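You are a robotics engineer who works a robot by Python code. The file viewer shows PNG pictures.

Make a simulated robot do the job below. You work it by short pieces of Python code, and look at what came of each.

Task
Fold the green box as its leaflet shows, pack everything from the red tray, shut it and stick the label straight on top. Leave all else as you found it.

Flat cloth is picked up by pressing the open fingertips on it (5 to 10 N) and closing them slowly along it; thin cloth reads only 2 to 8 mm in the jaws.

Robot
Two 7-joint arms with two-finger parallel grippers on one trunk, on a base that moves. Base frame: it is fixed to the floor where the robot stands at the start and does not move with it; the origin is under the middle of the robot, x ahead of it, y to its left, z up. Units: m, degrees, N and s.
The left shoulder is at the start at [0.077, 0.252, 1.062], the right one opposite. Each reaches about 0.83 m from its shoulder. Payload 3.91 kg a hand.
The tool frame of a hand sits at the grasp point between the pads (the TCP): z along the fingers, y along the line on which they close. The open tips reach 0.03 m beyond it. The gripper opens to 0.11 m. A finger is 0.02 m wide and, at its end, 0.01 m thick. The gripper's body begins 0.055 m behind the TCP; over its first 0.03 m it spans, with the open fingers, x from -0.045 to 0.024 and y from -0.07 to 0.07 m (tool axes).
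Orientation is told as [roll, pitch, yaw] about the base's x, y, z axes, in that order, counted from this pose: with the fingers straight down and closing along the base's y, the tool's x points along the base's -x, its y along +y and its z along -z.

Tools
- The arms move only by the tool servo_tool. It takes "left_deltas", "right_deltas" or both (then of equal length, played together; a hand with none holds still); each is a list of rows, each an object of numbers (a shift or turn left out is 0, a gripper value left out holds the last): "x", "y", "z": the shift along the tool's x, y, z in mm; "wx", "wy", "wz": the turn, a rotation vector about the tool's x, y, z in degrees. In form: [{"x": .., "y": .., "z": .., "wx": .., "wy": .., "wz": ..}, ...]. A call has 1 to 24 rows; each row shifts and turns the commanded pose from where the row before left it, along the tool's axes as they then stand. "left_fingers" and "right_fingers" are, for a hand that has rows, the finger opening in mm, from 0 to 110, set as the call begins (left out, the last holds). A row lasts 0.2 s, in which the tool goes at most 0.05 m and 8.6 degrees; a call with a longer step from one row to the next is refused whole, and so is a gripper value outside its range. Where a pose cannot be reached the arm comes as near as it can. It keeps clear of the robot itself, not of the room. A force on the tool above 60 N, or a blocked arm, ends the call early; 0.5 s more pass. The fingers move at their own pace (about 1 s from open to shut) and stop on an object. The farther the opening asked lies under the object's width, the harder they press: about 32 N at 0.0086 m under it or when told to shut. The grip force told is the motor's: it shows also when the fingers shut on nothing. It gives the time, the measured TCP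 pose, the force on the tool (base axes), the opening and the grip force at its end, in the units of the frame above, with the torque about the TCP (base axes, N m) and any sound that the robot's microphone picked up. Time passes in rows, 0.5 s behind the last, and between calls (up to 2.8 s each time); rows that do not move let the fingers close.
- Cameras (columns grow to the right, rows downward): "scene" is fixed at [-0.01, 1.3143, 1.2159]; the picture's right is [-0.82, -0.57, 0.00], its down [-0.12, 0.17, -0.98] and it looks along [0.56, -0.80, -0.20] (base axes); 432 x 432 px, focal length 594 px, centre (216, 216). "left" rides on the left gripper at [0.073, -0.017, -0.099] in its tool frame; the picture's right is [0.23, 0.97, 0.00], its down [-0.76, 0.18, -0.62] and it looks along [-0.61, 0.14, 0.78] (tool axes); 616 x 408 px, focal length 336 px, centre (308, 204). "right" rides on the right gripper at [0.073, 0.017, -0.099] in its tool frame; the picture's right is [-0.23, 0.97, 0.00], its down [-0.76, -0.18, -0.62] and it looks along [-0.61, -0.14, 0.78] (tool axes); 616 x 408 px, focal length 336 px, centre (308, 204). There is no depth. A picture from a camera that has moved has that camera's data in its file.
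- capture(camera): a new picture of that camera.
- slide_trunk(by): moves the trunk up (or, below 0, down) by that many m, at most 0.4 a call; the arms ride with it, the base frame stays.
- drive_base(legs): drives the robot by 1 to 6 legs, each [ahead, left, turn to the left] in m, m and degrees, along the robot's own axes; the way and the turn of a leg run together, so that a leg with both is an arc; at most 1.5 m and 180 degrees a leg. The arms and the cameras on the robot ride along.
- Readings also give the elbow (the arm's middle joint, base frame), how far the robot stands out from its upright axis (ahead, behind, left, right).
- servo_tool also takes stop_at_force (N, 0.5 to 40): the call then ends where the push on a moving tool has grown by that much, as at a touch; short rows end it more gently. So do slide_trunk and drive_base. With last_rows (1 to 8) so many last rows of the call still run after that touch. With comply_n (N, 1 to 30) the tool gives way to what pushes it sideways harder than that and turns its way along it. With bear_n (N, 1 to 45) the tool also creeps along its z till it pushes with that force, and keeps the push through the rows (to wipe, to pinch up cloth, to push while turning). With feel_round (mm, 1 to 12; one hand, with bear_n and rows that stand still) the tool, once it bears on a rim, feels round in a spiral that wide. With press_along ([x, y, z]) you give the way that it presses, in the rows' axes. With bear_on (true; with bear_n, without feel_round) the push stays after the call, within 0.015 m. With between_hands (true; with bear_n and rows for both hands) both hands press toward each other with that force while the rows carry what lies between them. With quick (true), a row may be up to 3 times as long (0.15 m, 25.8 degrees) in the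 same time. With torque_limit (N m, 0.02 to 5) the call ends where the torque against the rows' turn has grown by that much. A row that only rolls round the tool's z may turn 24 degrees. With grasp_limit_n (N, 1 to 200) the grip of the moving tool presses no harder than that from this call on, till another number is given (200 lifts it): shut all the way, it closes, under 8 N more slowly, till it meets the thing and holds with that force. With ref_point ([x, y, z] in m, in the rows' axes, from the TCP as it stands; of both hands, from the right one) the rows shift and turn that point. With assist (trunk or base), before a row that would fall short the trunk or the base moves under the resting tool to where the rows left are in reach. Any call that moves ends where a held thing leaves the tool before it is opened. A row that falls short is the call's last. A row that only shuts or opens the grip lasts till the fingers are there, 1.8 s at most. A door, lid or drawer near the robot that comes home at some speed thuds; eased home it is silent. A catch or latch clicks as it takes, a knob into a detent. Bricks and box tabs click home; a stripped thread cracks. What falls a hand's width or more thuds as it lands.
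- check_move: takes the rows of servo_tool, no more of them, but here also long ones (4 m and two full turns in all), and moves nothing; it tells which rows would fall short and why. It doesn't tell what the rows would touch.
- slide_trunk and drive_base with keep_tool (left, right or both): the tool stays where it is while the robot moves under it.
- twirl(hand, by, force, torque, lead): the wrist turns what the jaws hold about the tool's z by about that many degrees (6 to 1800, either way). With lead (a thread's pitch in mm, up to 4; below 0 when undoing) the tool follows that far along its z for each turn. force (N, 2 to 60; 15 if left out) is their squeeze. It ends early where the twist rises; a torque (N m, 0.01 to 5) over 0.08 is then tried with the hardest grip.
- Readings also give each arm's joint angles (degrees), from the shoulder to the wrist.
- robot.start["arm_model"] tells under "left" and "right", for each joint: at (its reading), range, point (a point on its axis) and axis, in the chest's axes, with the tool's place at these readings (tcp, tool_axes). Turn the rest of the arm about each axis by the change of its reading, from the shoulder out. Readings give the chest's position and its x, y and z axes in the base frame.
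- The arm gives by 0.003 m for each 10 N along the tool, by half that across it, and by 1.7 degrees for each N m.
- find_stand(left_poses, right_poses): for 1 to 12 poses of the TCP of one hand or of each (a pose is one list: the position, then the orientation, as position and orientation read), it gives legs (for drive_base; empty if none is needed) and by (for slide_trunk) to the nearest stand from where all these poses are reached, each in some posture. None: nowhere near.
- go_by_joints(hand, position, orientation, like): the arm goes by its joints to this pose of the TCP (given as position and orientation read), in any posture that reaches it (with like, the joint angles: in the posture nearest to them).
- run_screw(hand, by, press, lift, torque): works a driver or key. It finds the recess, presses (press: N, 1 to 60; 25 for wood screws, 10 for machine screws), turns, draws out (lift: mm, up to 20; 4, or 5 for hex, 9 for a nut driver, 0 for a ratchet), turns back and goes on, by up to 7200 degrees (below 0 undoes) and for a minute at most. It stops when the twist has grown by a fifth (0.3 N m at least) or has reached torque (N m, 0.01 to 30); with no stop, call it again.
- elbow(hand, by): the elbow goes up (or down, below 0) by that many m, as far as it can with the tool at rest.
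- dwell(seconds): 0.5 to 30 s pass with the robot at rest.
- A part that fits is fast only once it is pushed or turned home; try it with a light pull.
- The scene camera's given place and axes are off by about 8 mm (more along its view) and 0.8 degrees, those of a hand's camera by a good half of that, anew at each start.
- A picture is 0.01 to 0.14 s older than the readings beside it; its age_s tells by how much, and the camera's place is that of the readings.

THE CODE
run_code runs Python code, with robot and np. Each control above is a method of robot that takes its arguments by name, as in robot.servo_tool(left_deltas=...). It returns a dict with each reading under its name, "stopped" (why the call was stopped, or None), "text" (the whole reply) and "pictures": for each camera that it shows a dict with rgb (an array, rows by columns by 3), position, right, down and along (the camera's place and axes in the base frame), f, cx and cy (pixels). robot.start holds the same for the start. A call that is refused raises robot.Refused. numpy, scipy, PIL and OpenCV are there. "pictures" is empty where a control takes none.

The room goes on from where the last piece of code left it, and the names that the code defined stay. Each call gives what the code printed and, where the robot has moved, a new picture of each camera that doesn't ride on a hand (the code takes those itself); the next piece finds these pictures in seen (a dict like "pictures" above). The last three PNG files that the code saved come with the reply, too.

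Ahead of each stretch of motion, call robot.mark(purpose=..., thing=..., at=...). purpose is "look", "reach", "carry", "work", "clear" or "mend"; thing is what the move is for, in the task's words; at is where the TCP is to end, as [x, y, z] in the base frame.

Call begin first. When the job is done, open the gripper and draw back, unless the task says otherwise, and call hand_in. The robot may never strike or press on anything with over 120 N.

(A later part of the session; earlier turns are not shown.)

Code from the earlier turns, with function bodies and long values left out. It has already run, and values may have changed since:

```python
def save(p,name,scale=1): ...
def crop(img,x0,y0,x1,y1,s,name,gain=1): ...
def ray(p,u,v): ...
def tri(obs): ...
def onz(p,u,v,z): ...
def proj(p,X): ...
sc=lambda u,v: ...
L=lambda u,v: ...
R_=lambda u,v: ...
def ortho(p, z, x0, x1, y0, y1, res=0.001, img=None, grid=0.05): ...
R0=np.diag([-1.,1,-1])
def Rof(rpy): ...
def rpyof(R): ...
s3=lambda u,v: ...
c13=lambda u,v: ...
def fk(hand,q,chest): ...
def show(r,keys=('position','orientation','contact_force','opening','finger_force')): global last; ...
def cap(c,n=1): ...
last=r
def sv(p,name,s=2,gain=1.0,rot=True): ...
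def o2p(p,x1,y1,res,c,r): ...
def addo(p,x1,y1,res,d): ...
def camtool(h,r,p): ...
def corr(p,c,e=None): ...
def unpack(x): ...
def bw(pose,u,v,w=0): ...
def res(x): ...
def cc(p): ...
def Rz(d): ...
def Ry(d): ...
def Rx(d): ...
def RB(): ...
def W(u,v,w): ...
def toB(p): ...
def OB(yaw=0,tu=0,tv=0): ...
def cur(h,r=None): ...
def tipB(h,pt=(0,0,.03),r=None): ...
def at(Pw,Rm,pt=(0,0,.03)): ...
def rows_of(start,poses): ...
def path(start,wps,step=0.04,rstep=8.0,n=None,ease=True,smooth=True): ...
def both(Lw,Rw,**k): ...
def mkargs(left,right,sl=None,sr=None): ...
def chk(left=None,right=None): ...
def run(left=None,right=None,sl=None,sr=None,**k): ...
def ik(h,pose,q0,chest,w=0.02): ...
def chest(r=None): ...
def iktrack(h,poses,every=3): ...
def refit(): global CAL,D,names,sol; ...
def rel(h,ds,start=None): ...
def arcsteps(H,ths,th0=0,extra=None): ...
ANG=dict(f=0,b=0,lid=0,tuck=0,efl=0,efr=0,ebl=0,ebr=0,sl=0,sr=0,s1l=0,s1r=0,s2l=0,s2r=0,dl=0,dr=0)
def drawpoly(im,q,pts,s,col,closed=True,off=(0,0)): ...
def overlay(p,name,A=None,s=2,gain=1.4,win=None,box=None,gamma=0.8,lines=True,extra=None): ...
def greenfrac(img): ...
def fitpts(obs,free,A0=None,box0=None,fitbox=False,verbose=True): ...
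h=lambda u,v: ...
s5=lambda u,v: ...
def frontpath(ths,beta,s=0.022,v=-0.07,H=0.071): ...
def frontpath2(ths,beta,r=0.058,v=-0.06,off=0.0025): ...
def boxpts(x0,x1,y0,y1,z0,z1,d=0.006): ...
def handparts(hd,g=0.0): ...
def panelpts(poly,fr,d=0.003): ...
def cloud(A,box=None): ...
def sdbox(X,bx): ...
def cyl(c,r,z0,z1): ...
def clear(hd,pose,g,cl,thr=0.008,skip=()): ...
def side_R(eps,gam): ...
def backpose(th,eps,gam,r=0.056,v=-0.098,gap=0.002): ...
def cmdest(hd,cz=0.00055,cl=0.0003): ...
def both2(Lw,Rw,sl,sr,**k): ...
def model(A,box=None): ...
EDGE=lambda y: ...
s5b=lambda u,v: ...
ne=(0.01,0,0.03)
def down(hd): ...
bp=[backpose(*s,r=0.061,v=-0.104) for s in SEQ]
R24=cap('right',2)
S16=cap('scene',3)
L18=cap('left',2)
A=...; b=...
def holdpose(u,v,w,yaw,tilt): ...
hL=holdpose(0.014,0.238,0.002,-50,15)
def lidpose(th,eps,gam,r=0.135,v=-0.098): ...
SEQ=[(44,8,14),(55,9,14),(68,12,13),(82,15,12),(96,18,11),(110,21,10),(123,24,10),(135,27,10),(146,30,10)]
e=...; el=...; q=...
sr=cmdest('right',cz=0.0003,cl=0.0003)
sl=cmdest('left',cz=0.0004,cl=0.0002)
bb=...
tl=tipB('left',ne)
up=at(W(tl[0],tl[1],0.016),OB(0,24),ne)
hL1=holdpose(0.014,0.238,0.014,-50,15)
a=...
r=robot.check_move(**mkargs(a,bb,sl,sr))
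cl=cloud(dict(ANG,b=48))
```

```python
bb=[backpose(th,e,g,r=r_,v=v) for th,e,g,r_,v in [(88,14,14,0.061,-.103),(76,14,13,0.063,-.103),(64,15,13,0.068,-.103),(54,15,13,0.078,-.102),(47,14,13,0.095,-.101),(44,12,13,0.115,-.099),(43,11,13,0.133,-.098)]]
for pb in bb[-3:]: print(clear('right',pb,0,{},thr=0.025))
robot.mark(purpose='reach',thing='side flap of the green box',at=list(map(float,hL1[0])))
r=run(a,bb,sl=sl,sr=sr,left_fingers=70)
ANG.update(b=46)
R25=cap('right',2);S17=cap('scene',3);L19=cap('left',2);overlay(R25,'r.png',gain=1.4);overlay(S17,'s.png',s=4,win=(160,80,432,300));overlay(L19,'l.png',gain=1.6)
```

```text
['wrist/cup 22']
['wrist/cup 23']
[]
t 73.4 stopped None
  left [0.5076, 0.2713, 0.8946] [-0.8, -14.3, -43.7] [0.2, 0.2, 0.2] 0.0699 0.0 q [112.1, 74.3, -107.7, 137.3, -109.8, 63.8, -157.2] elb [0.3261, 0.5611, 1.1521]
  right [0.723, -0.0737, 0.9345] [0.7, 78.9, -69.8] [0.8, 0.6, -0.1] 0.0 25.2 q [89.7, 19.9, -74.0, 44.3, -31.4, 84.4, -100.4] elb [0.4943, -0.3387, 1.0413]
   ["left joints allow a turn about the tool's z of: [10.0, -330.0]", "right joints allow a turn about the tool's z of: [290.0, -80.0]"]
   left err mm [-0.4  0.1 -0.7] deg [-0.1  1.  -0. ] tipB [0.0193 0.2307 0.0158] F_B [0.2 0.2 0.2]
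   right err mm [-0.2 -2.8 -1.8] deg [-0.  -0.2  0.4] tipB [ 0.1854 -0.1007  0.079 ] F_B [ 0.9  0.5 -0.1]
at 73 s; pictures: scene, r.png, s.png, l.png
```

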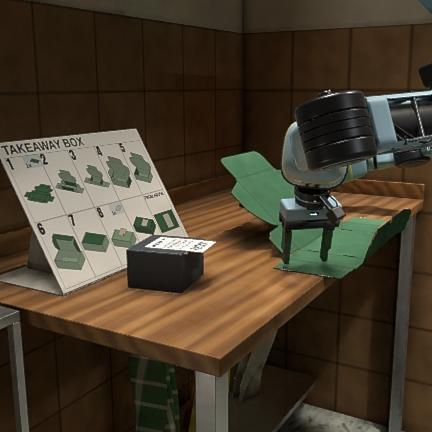

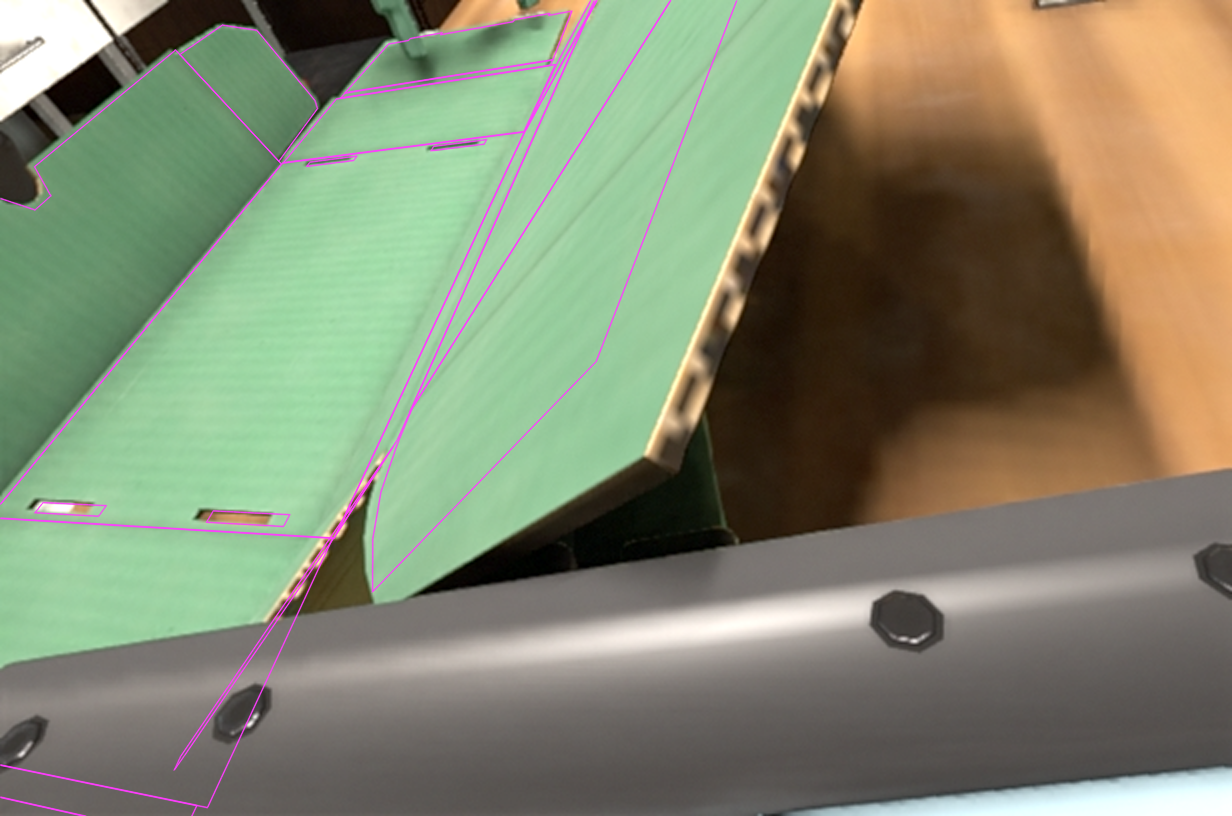

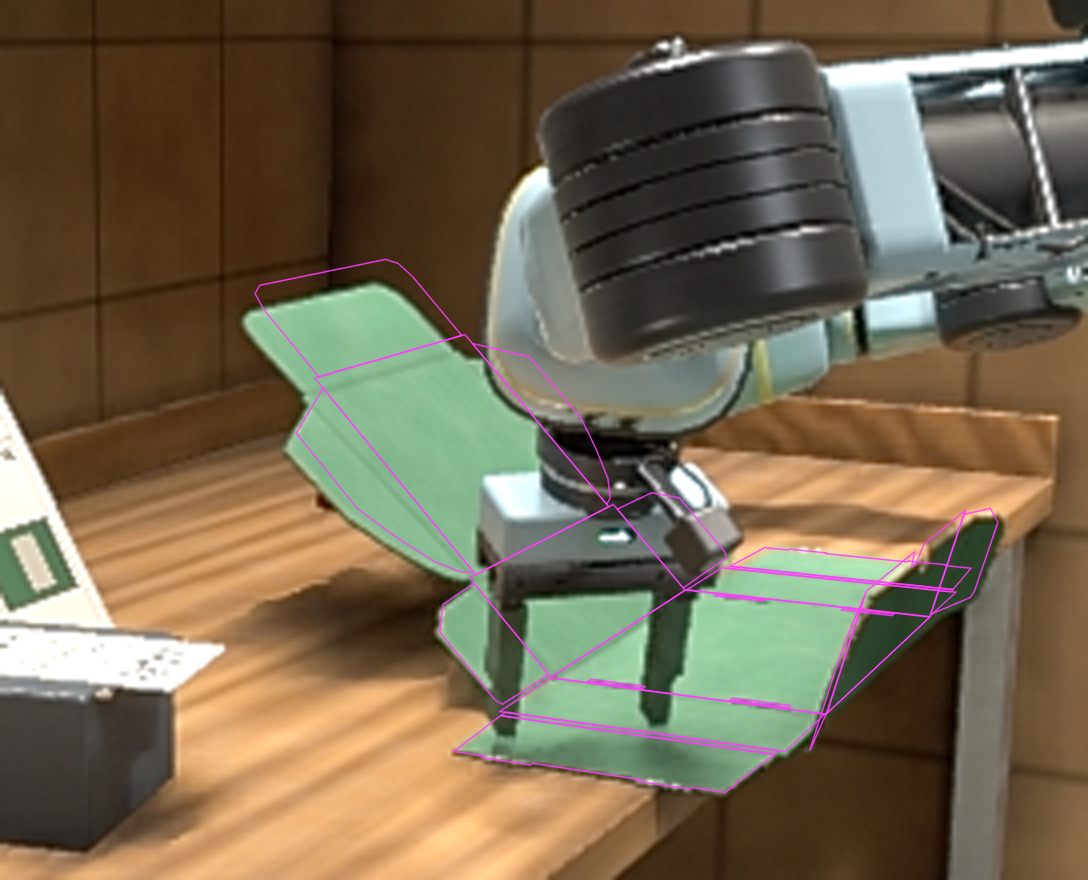

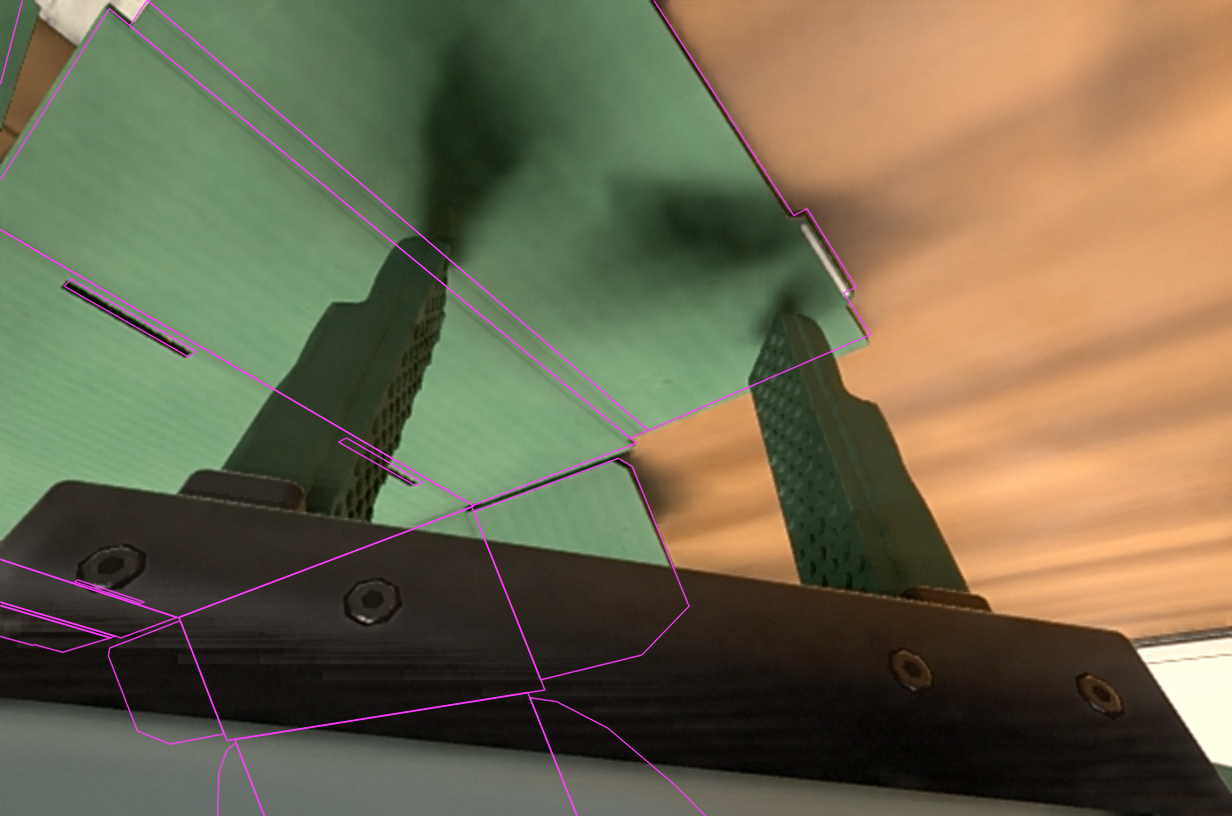

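```python
hL2=holdpose(0.014,0.237,0.001,-50,15)
robot.mark(purpose='work',thing='back wall of the green box',at=list(map(float,lidpose(135,27,10)[0])))
a=path(cur('left'),[hL2],n=3,ease=False)
r=run(left=a+[hL2],bear_n=30,bear_on=True,press_along=down('left'))
SEQ=[(48,10,14),(58,10,14),(70,12,13),(83,15,12),(96,18,11),(109,21,10),(121,24,10),(130,26,10),(135,27,10)]
bp=[lidpose(*s) for s in SEQ]
r=run(right=bp+[bp[-1]]*4);print(r['right_mean force'],r['left_mean force'] if 'left_mean force' in r else '')
ANG.update(b=134)
R26=cap('right',2);S18=cap('scene',3);L20=cap('left',2);overlay(R26,'r.png',gain=1.4);overlay(S18,'s.png',s=4,win=(160,80,432,300));overlay(L20,'l.png',gain=1.6)
```

```text
t 74.4 stopped None
  left [0.5078, 0.2701, 0.8838] [0.1, -15.2, -43.9] [-2.4, 4.8, 33.5] 0.0701 0.1 q [110.0, 74.0, -108.0, 136.9, -113.2, 62.1, -156.2] elb [0.3203, 0.5631, 1.148]
  right [0.7213, -0.0746, 0.9343] [0.7, 78.8, -69.7] [-0.1, 0.3, 0.0] 0.0 25.2 q [89.6, 19.7, -74.0, 44.0, -31.4, 84.5, -100.6] elb [0.4999, -0.3367, 1.0403]
   ["left joints allow a turn about the tool's z of: [20.0, -330.0]"]
   left err mm [-0.3 -0.1  1.5] deg [-0.1 -0.2  0. ] tipB [0.02   0.2294 0.0051] F_B [-1.9  5.  33.5]
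t 77.7 stopped None
  left [0.5079, 0.2696, 0.8838] [0.2, -15.3, -44.4] [-2.2, 4.0, 29.5] 0.0701 0.0 q [110.2, 74.1, -107.8, 137.1, -112.9, 62.3, -156.7] elb [0.3222, 0.5637, 1.1468]
  right [0.53, -0.0823, 0.9721] [-0.1, 63.4, -74.0] [0.4, -0.2, 1.6] 0.0 24.9 q [94.3, 53.0, -85.4, 115.4, -47.7, 47.0, -70.4] elb [0.4142, -0.5004, 1.0899]
   ["right joints allow a turn about the tool's z of: [300.0, -110.0]"]
   right err mm [2.7 1.  1.5] deg [ 0.4  0.2 -0. ] tipB [-0.0053 -0.0909  0.109 ] F_B [ 0.4 -0.2  1.6]
[0.97, -0.78, 0.7] [-2.49, 4.66, 29.88]
at 78 s; pictures: scene, r.png, s.png, l.png
```

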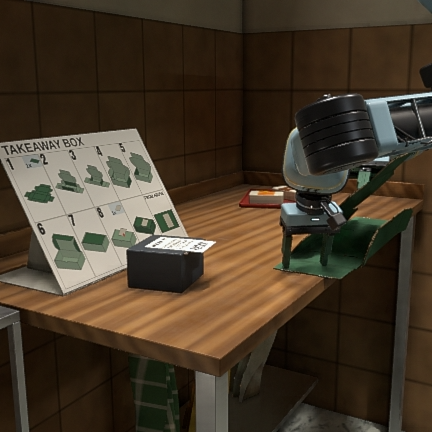

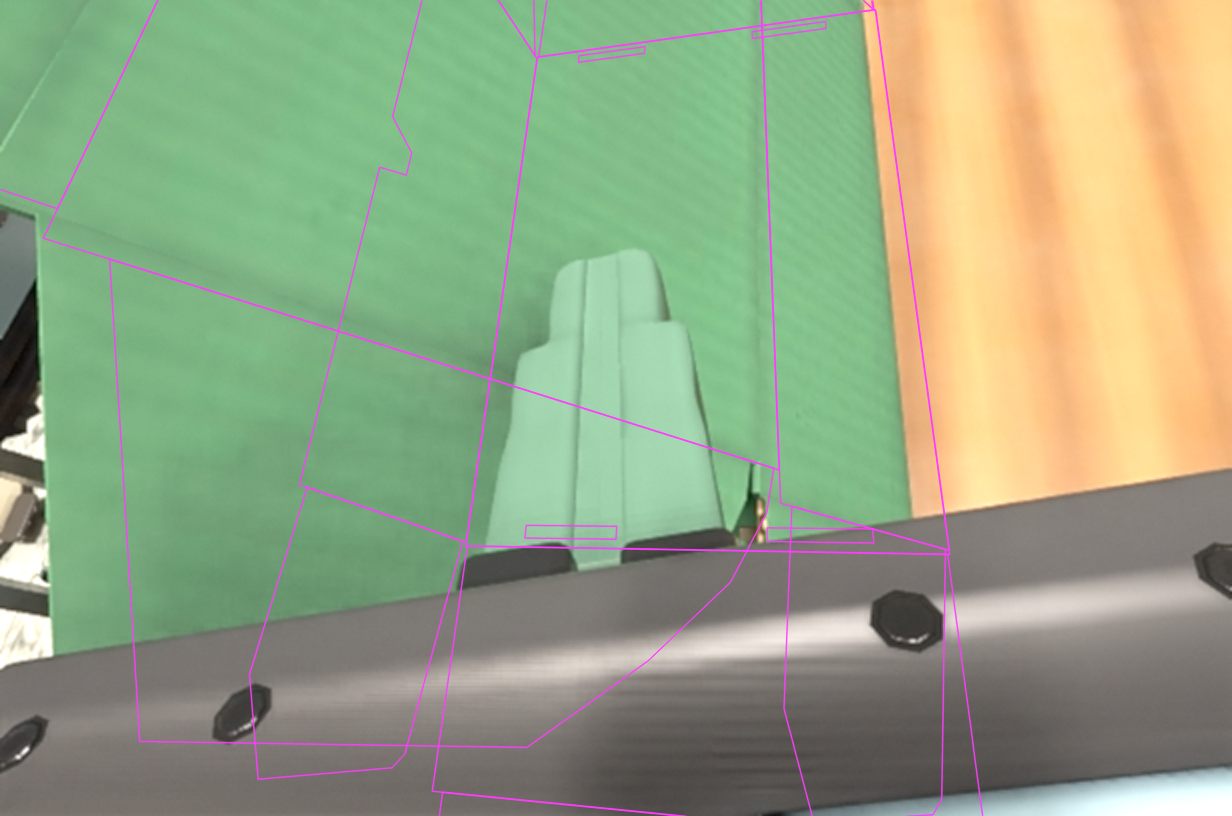

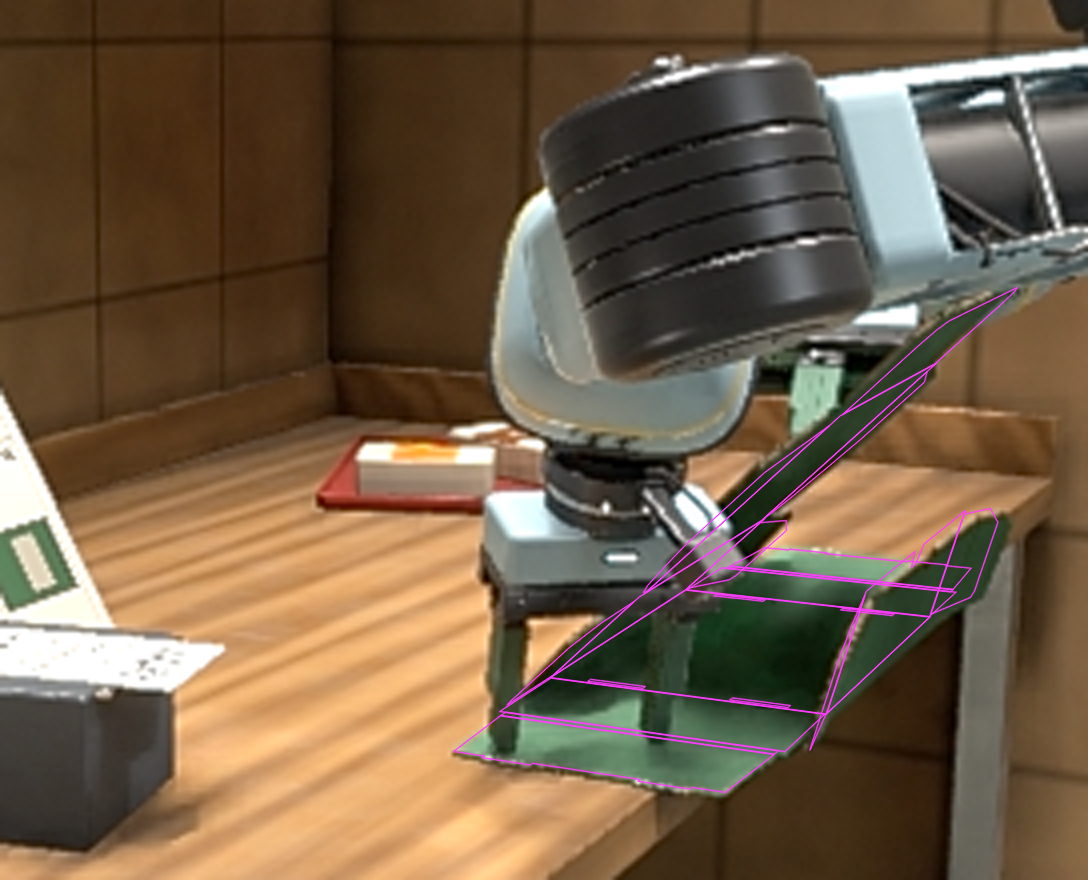

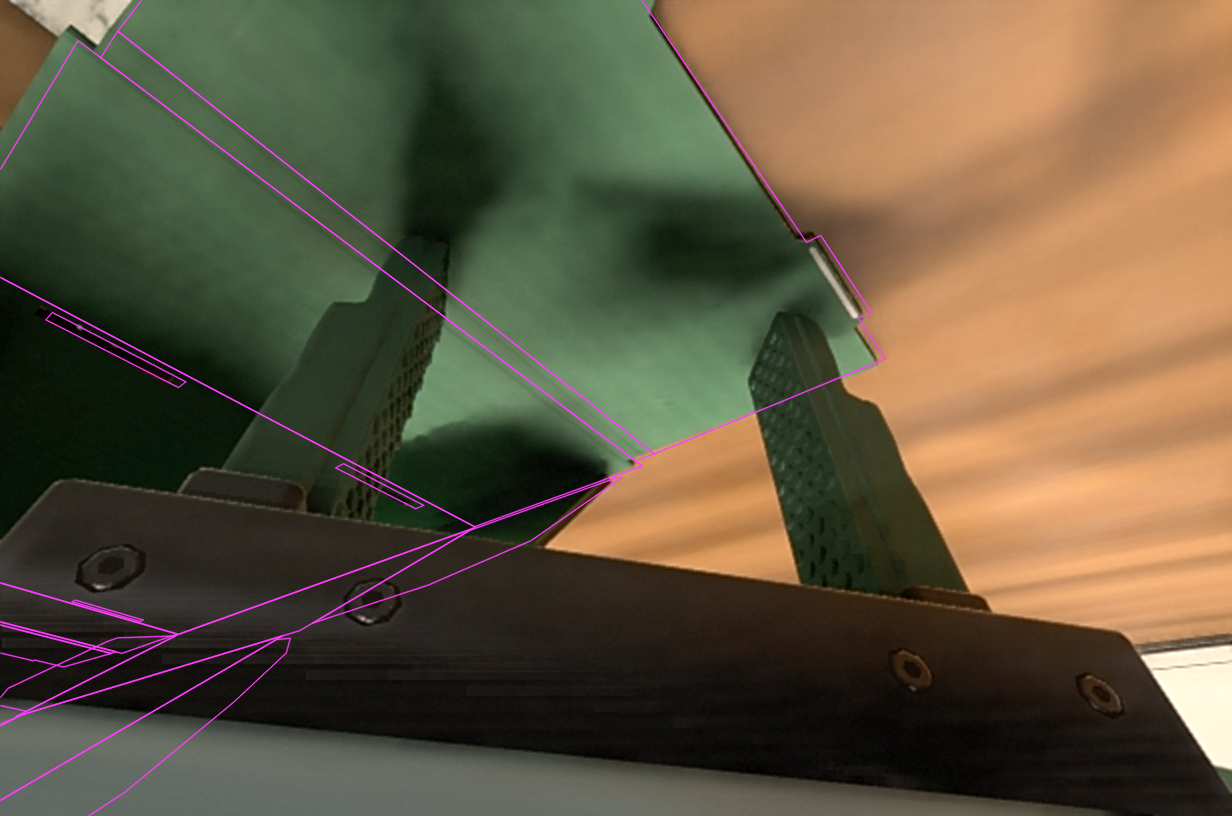

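```python
bp=[lidpose(th,30,10,r=0.133) for th in (139,143,146,149,152,155)]
r=run(right=bp,stop_at_force=3.0)
r=robot.dwell(seconds=1.0);print(r['right_mean force'],r['right_position'])
R27=cap('right',2);S19=cap('scene',3);L21=cap('left',2)
ANG.update(b=148)
overlay(R27,'r.png',gain=1.4);overlay(S19,'s.png',s=4,win=(160,80,432,300));overlay(L21,'l.png',gain=2)
```

```text
t 79.4 stopped stopped in row 3 (right hand): the force on the tool changed by as much as was asked; the commanded pose now lies on the row's line, as far along as the tool got
  left [0.5079, 0.2696, 0.8838] [0.1, -15.3, -44.4] [-2.1, 5.0, 29.9] 0.0701 0.1 q [110.2, 74.1, -107.8, 137.1, -112.9, 62.3, -156.7] elb [0.326, 0.5652, 1.1462]
  right [0.5193, -0.0822, 0.9584] [-0.4, 59.9, -74.4] [0.3, 0.3, 2.0] 0.0 25.4 q [95.4, 53.5, -88.0, 118.1, -52.8, 45.5, -66.3] elb [0.4116, -0.5031, 1.0966]
   ["right joints allow a turn about the tool's z of: [300.0, -110.0]", "stopped in row 3 (right hand): the force on the tool changed by as much as was asked; the commanded pose now lies on the row's line, as far along as the tool got"]
   right err mm [18.3  1.1 25.4] deg [-0.2  0.2 -0.2] tipB [-0.0157 -0.0905  0.0937] F_B [0.3 0.3 2. ]
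[-0.3, 0.58, 2.34] [0.5193, -0.0822, 0.9584]
at 80 s; pictures: scene, r.png, s.png, l.png
```

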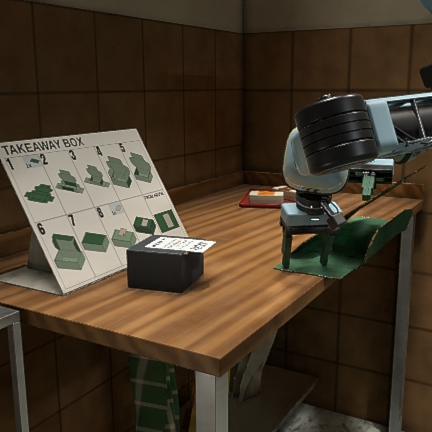

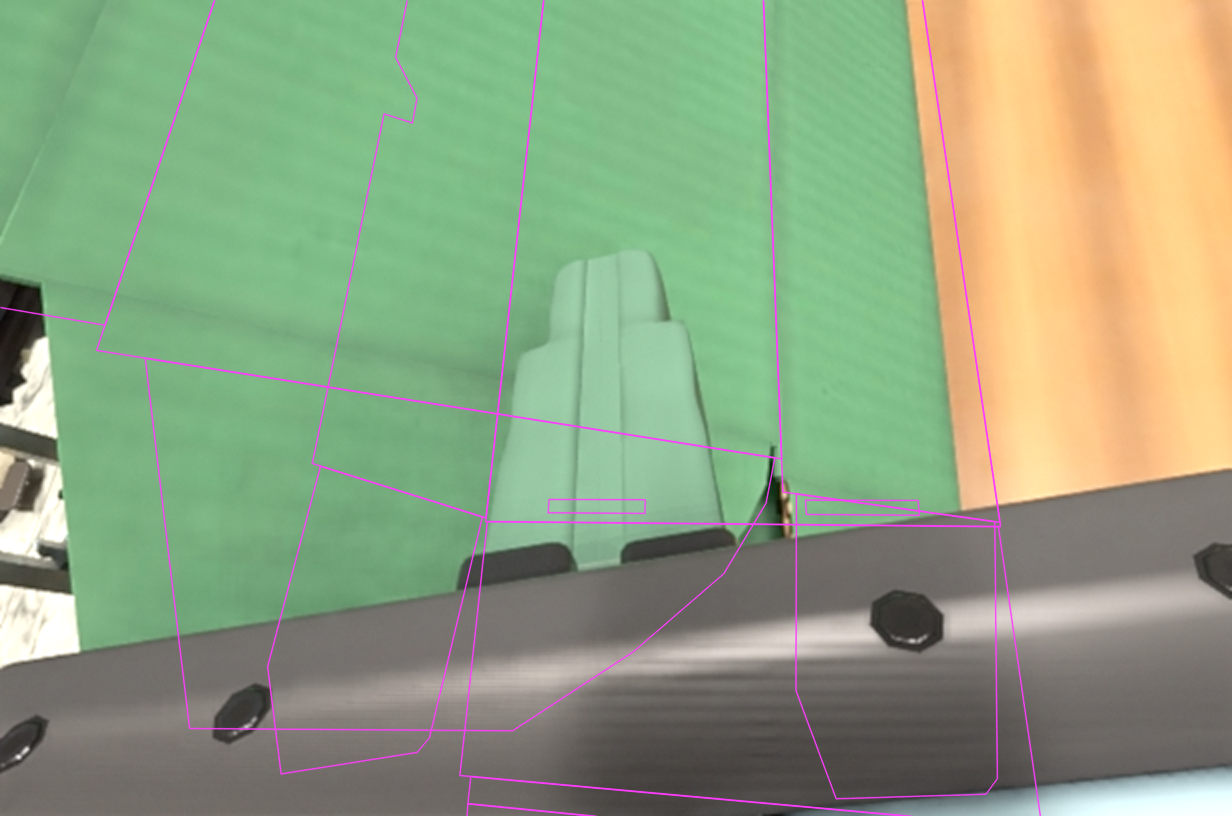

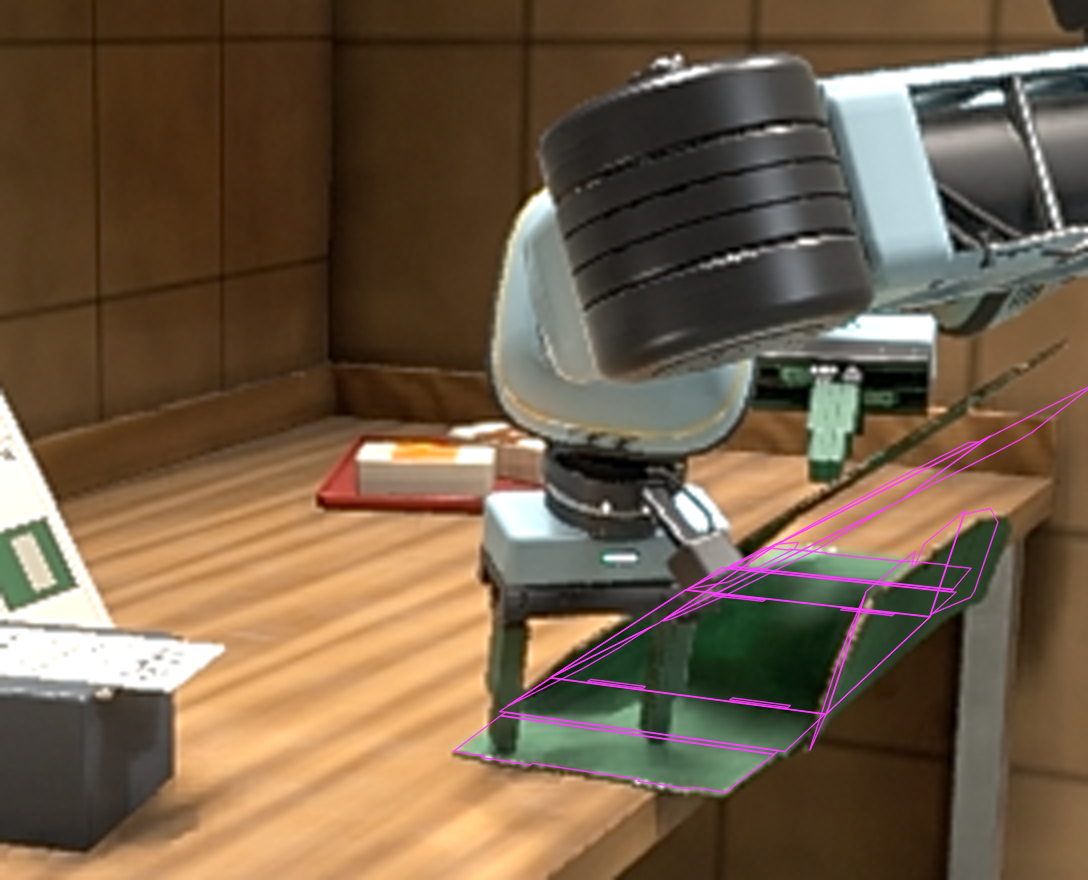

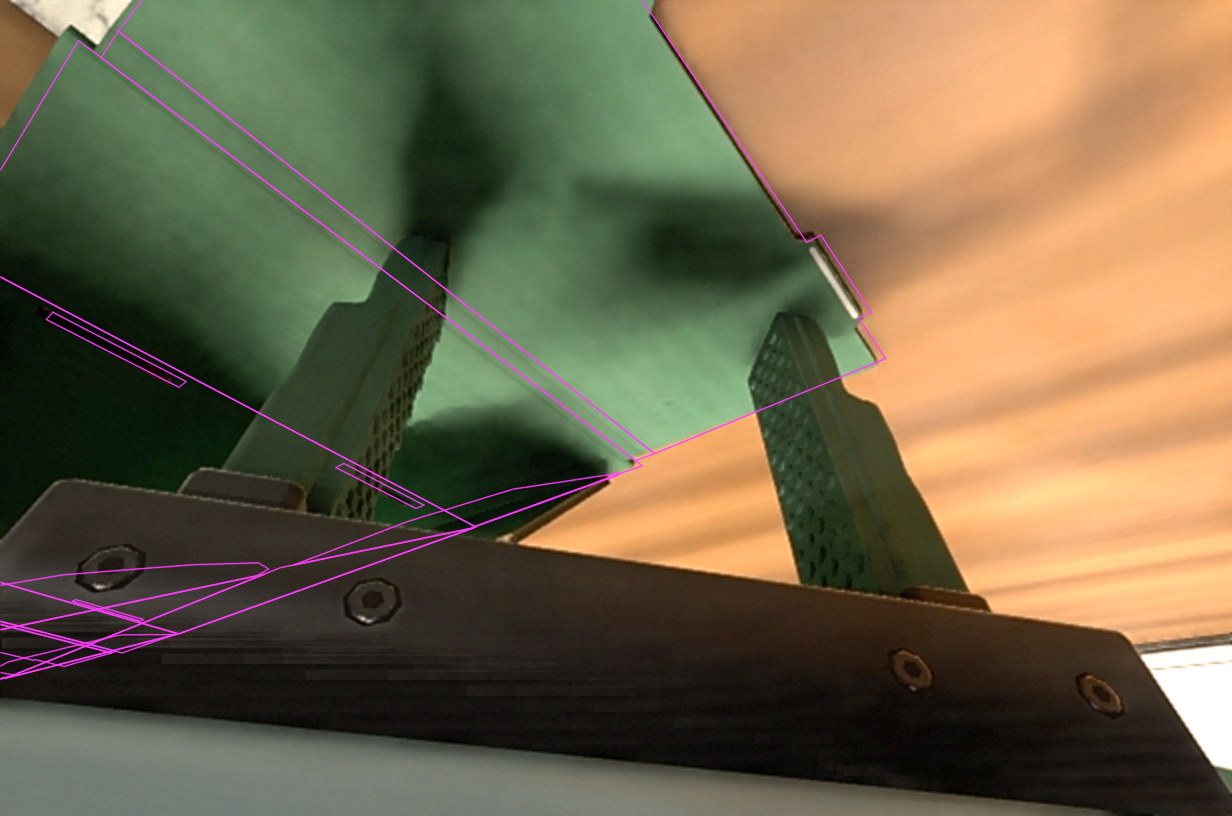

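```python
p,Rm=cur('right')
r=run(right=rel('right',[(-1.2,0,-3),(-1.2,0,-3),(-1.2,0,-3),(-1.2,0,-3),(0,0,0),(0,0,0),(0,0,0)]));print(r['right_mean force'])
for i in range(2):
    r=robot.dwell(seconds=2.0);print(r['right_mean force'])
R28=cap('right',2);S20=cap('scene',3);L22=cap('left',2)
ANG.update(b=145)
overlay(R28,'r.png',gain=1.4);overlay(S20,'s.png',s=4,win=(160,80,432,300));overlay(L22,'l.png',gain=2)
```

```text
t 81.8 stopped None
  left [0.5079, 0.2696, 0.8838] [0.1, -15.3, -44.4] [-1.4, 4.5, 29.1] 0.0701 0.2 q [110.2, 74.1, -107.8, 137.0, -112.9, 62.3, -156.7] elb [0.3213, 0.5654, 1.1448]
  right [0.5129, -0.0829, 0.9497] [-0.5, 60.0, -74.4] [-1.3, -2.0, 5.5] 0.0 24.7 q [94.1, 53.8, -88.5, 118.6, -53.7, 44.6, -67.1] elb [0.4052, -0.5009, 1.0925]
   ["right joints allow a turn about the tool's z of: [300.0, -110.0]"]
   right err mm [-1.6 -0.   3.3] deg [0.1 0.1 0.1] tipB [-0.0222 -0.0905  0.085 ] F_B [-1.5 -1.9  5.5]
[-0.45, -1.29, 4.93]
[-1.1, -0.93, 4.37]
[-1.01, -0.84, 4.2]
at 86 s; pictures: scene, r.png, s.png, l.png
```

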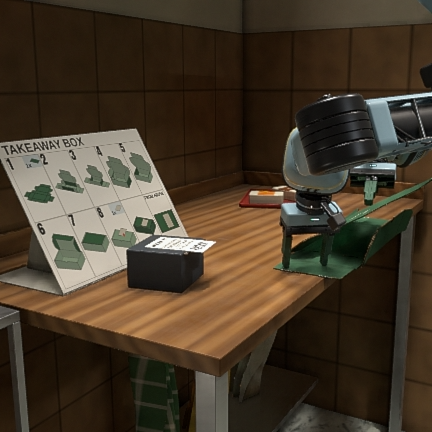

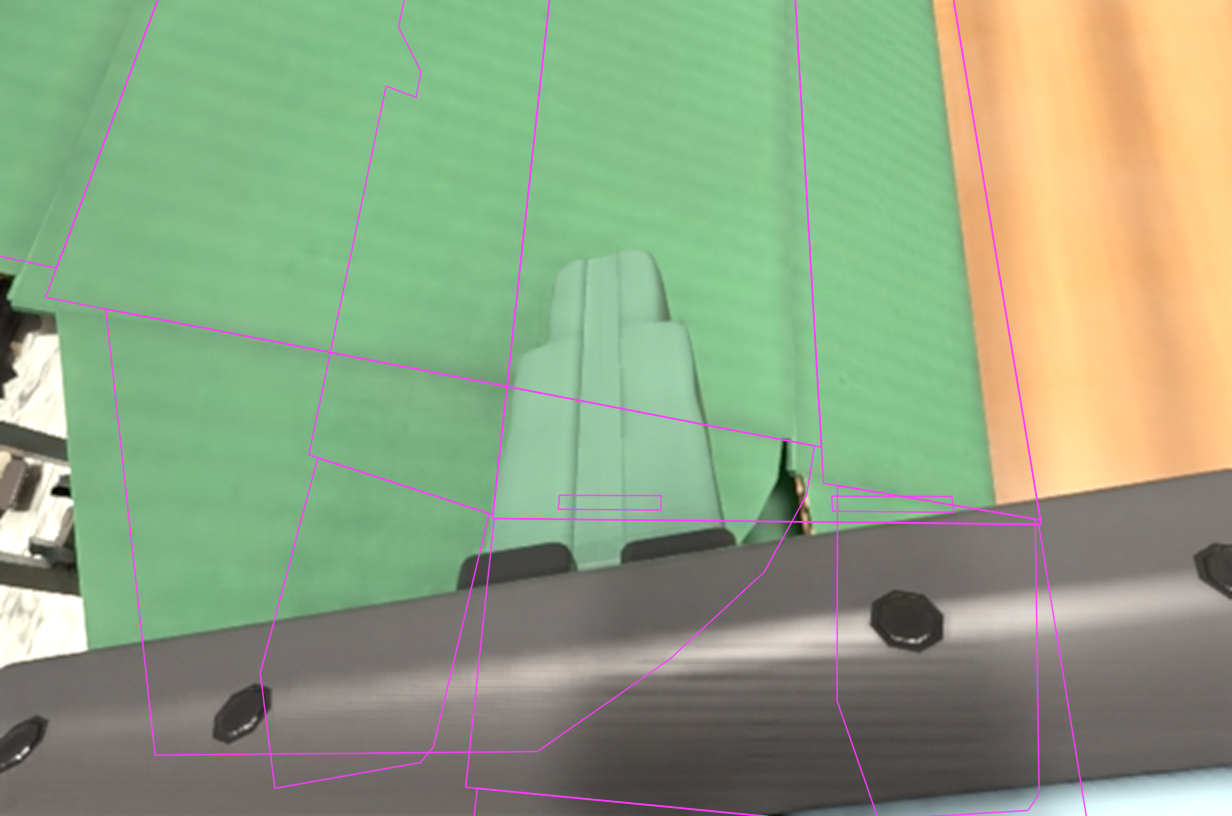

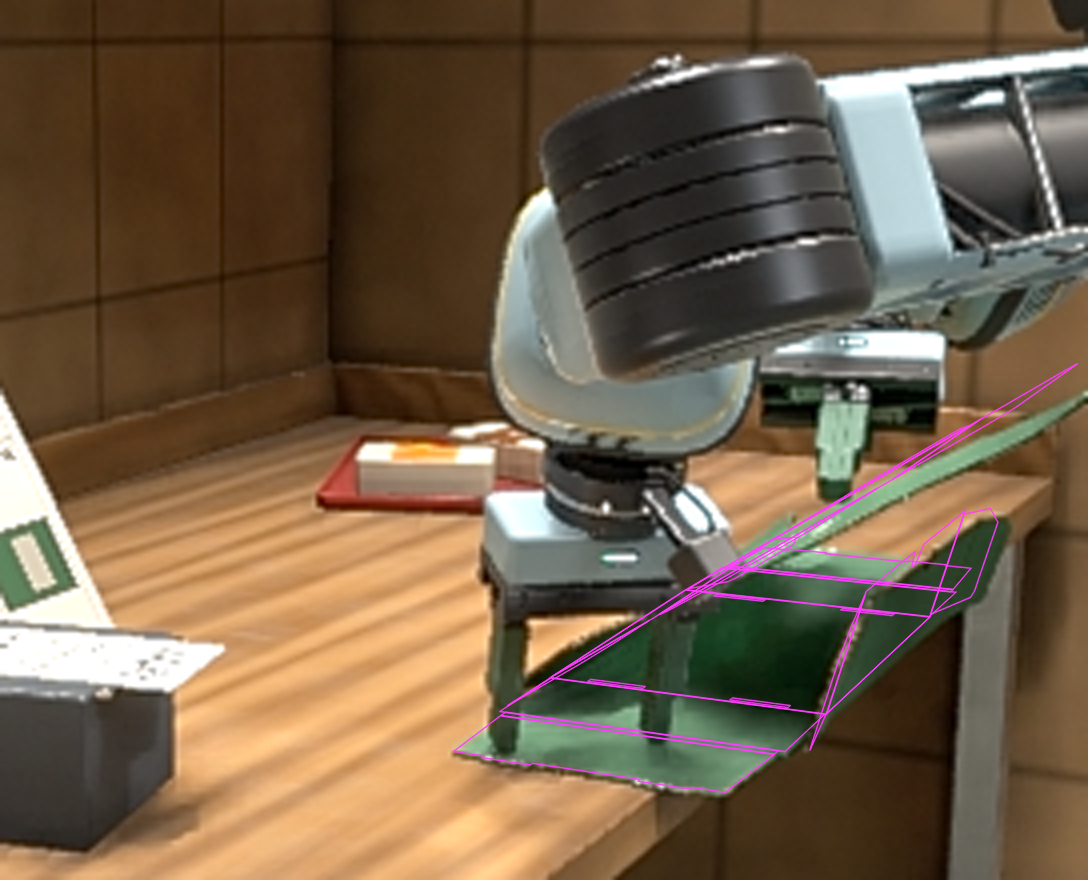

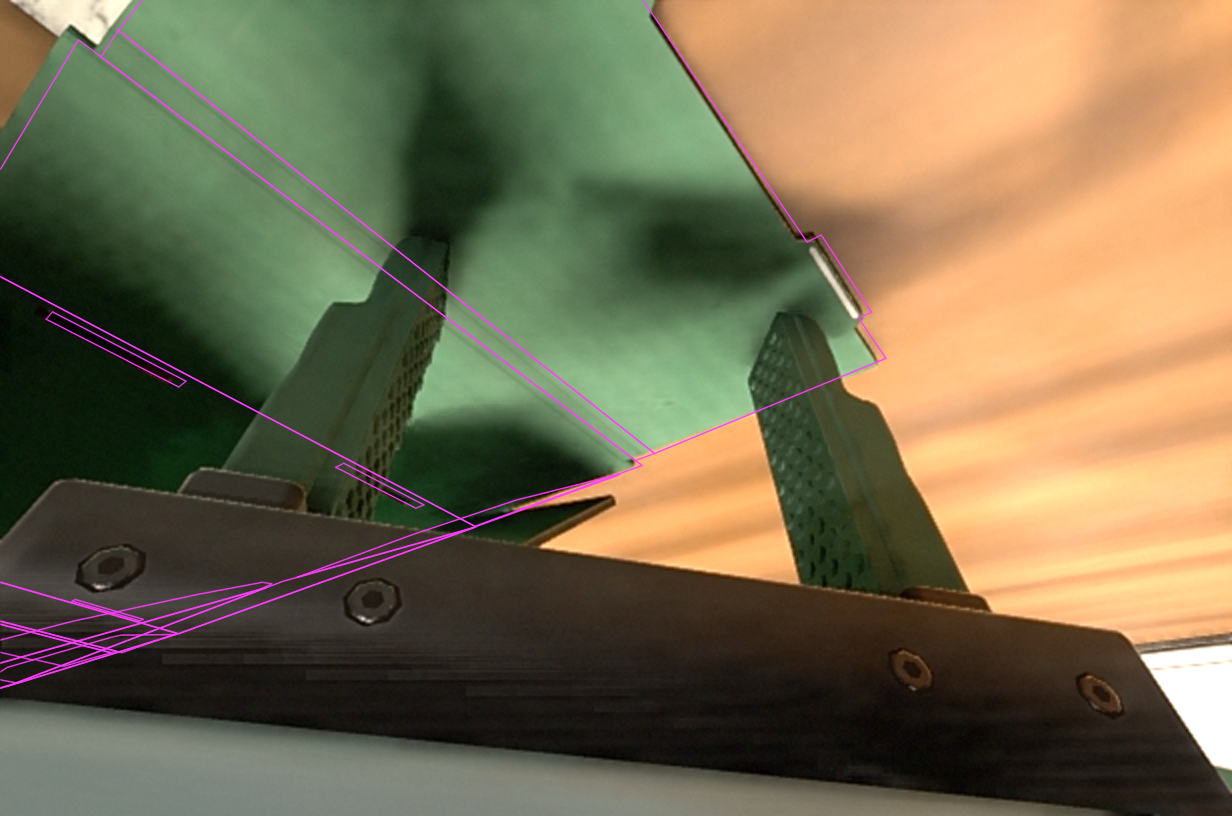

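```python
A,b=fitpts([(R28,'b',2,h(789,470)),(R28,'lid',3,h(787,438)),(R28,'lid',2,h(8,302)),(L22,'sl',2,h(68,28)),(L22,'s2l',1,h(880,360)),(L22,'sl',1,h(634,460)),(S20,'efr',3,np.array([160+1010/4,80+527/4]))],['b','lid'],dict(ANG,b=142,lid=6),fitbox=True)
BOX=b;ANG.update(A)
def touch(Rm,X,m,g=0.0,gap=0.002):
    "pose that puts the fingertip corner leading along m at X (less gap)"
    cs=np.array([[x,y,.03] for x in(-.01,.01) for y in(-g/2-.009,g/2+.009)])@Rm.T
    k=(cs@m);wgt=np.exp((k-k.max())/0.002);c=(cs*wgt[:,None]).sum(0)/wgt.sum();c=c+m*(k.max()-c@m)
    return (X-m*gap-c,Rm)
def panelpose(name,A,r,s,Rm,gap=0.002):
    o,e,sv_,n=model(A)[1][name];return touch(Rm,o+e*r+sv_*s,n,gap=gap)
Ab=dict(ANG,b=72,lid=2,ebr=0)
e0=panelpose('ebr',Ab,0.05,0.032,side_R(20,20),gap=0.014)
sr=cmdest('right',cz=0.0005,cl=0.0004)
bp=[lidpose(*s,r=0.133) for s in [(138,28,10),(126,25,10),(113,22,11),(100,19,12),(87,17,13),(75,16,15)]]+[backpose(64,16,17,r=0.118,v=-0.115),backpose(58,17,19,r=0.085,v=-0.145),e0]
bp=bp[:6]+path(bp[5],bp[6:],step=0.03,ease=False)
r=robot.check_move(**mkargs(None,bp,None,sr));print(r['text'])
for pb in bp[5:]: print(np.round(toB(pb[0]+pb[1]@[0,0,.03]),3),clear('right',pb,0,cloud(Ab),thr=0.012))
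```

```text
{'b': np.float64(140.1), 'lid': np.float64(9.1)} box [0.5099 0.0343 0.0773 0.8497] 4.430121848566091 res [-0.3  3.8  0.6  1.5  2.1 -4.   0.1 -6.4 -0.3  0.  -0.6  1.7  2.3 -0.4]
every row is in reach
[ 0.124 -0.098  0.121] ['f+/lid 6', 'f+/dr 8', 'f-/lid -3', 'f-/dr -2', 'F+/dr 10', 'F-/dr -2', 'body/dr 1']
[ 0.14  -0.111  0.102] []
[ 0.139 -0.128  0.083] []
[ 0.134 -0.145  0.062] []
[ 0.125 -0.158  0.041] []
[ 0.111 -0.168  0.018] ['f+/table 9', 'f-/table 9', 'knob/table 9', 'wrist/cup 5']
at 86 s; pictures: scene
```

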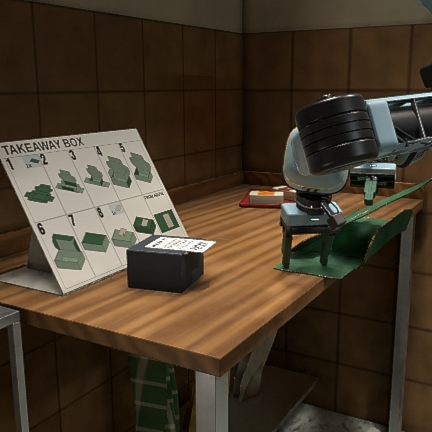

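```python
e0=panelpose('ebr',Ab,0.05,0.043,side_R(26,20),gap=0.015)
bp=bp[:6]+path(bp[5],[backpose(63,19,17,r=0.118,v=-0.115),backpose(57,22,19,r=0.088,v=-0.145),e0],step=0.03,ease=False)
for pb in bp[6:]: print(np.round(toB(pb[0]+pb[1]@[0,0,.03]),3),clear('right',pb,0,cloud(Ab),thr=0.02))
robot.mark(purpose='reach',thing='back right ear of the green box',at=list(map(float,e0[0])))
r=run(right=bp,sr=sr)
ANG.update(Ab)
R29=cap('right',2);S21=cap('scene',3);L23=cap('left',2)
overlay(R29,'r.png',gain=1.4);overlay(S21,'s.png',s=4,win=(160,80,432,300));overlay(L23,'l.png',gain=2)
```

```text
[ 0.141 -0.11   0.103] ['f-/lid 17', 'f-/dr 17', 'F-/dr 18', 'body/dr 17']
[ 0.142 -0.125  0.086] []
[ 0.138 -0.144  0.067] []
[ 0.13  -0.158  0.048] []
[ 0.116 -0.169  0.029] ['f-/ebr 14', 'F-/ebr 16']
t 88.4 stopped None
  left [0.5079, 0.2696, 0.8838] [0.0, -15.2, -44.4] [-2.7, 3.7, 28.6] 0.0701 0.1 q [110.3, 74.1, -107.7, 137.1, -112.8, 62.3, -156.7] elb [0.3213, 0.5654, 1.1448]
  right [0.6472, -0.1502, 0.8897] [0.3, 63.9, -65.6] [0.0, -0.9, 0.3] 0.0 24.7 q [88.8, 39.4, -81.3, 71.9, -40.4, 76.6, -98.3] elb [0.4505, -0.4417, 1.0493]
   ["right joints allow a turn about the tool's z of: [300.0, -80.0]"]
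   right err mm [-2.1  0.  -2.1] deg [-0.  -0.2 -0.3] tipB [ 0.1136 -0.1692  0.0268] F_B [-0.1 -0.9  0.3]
at 88 s; pictures: scene, r.png, s.png, l.png
```

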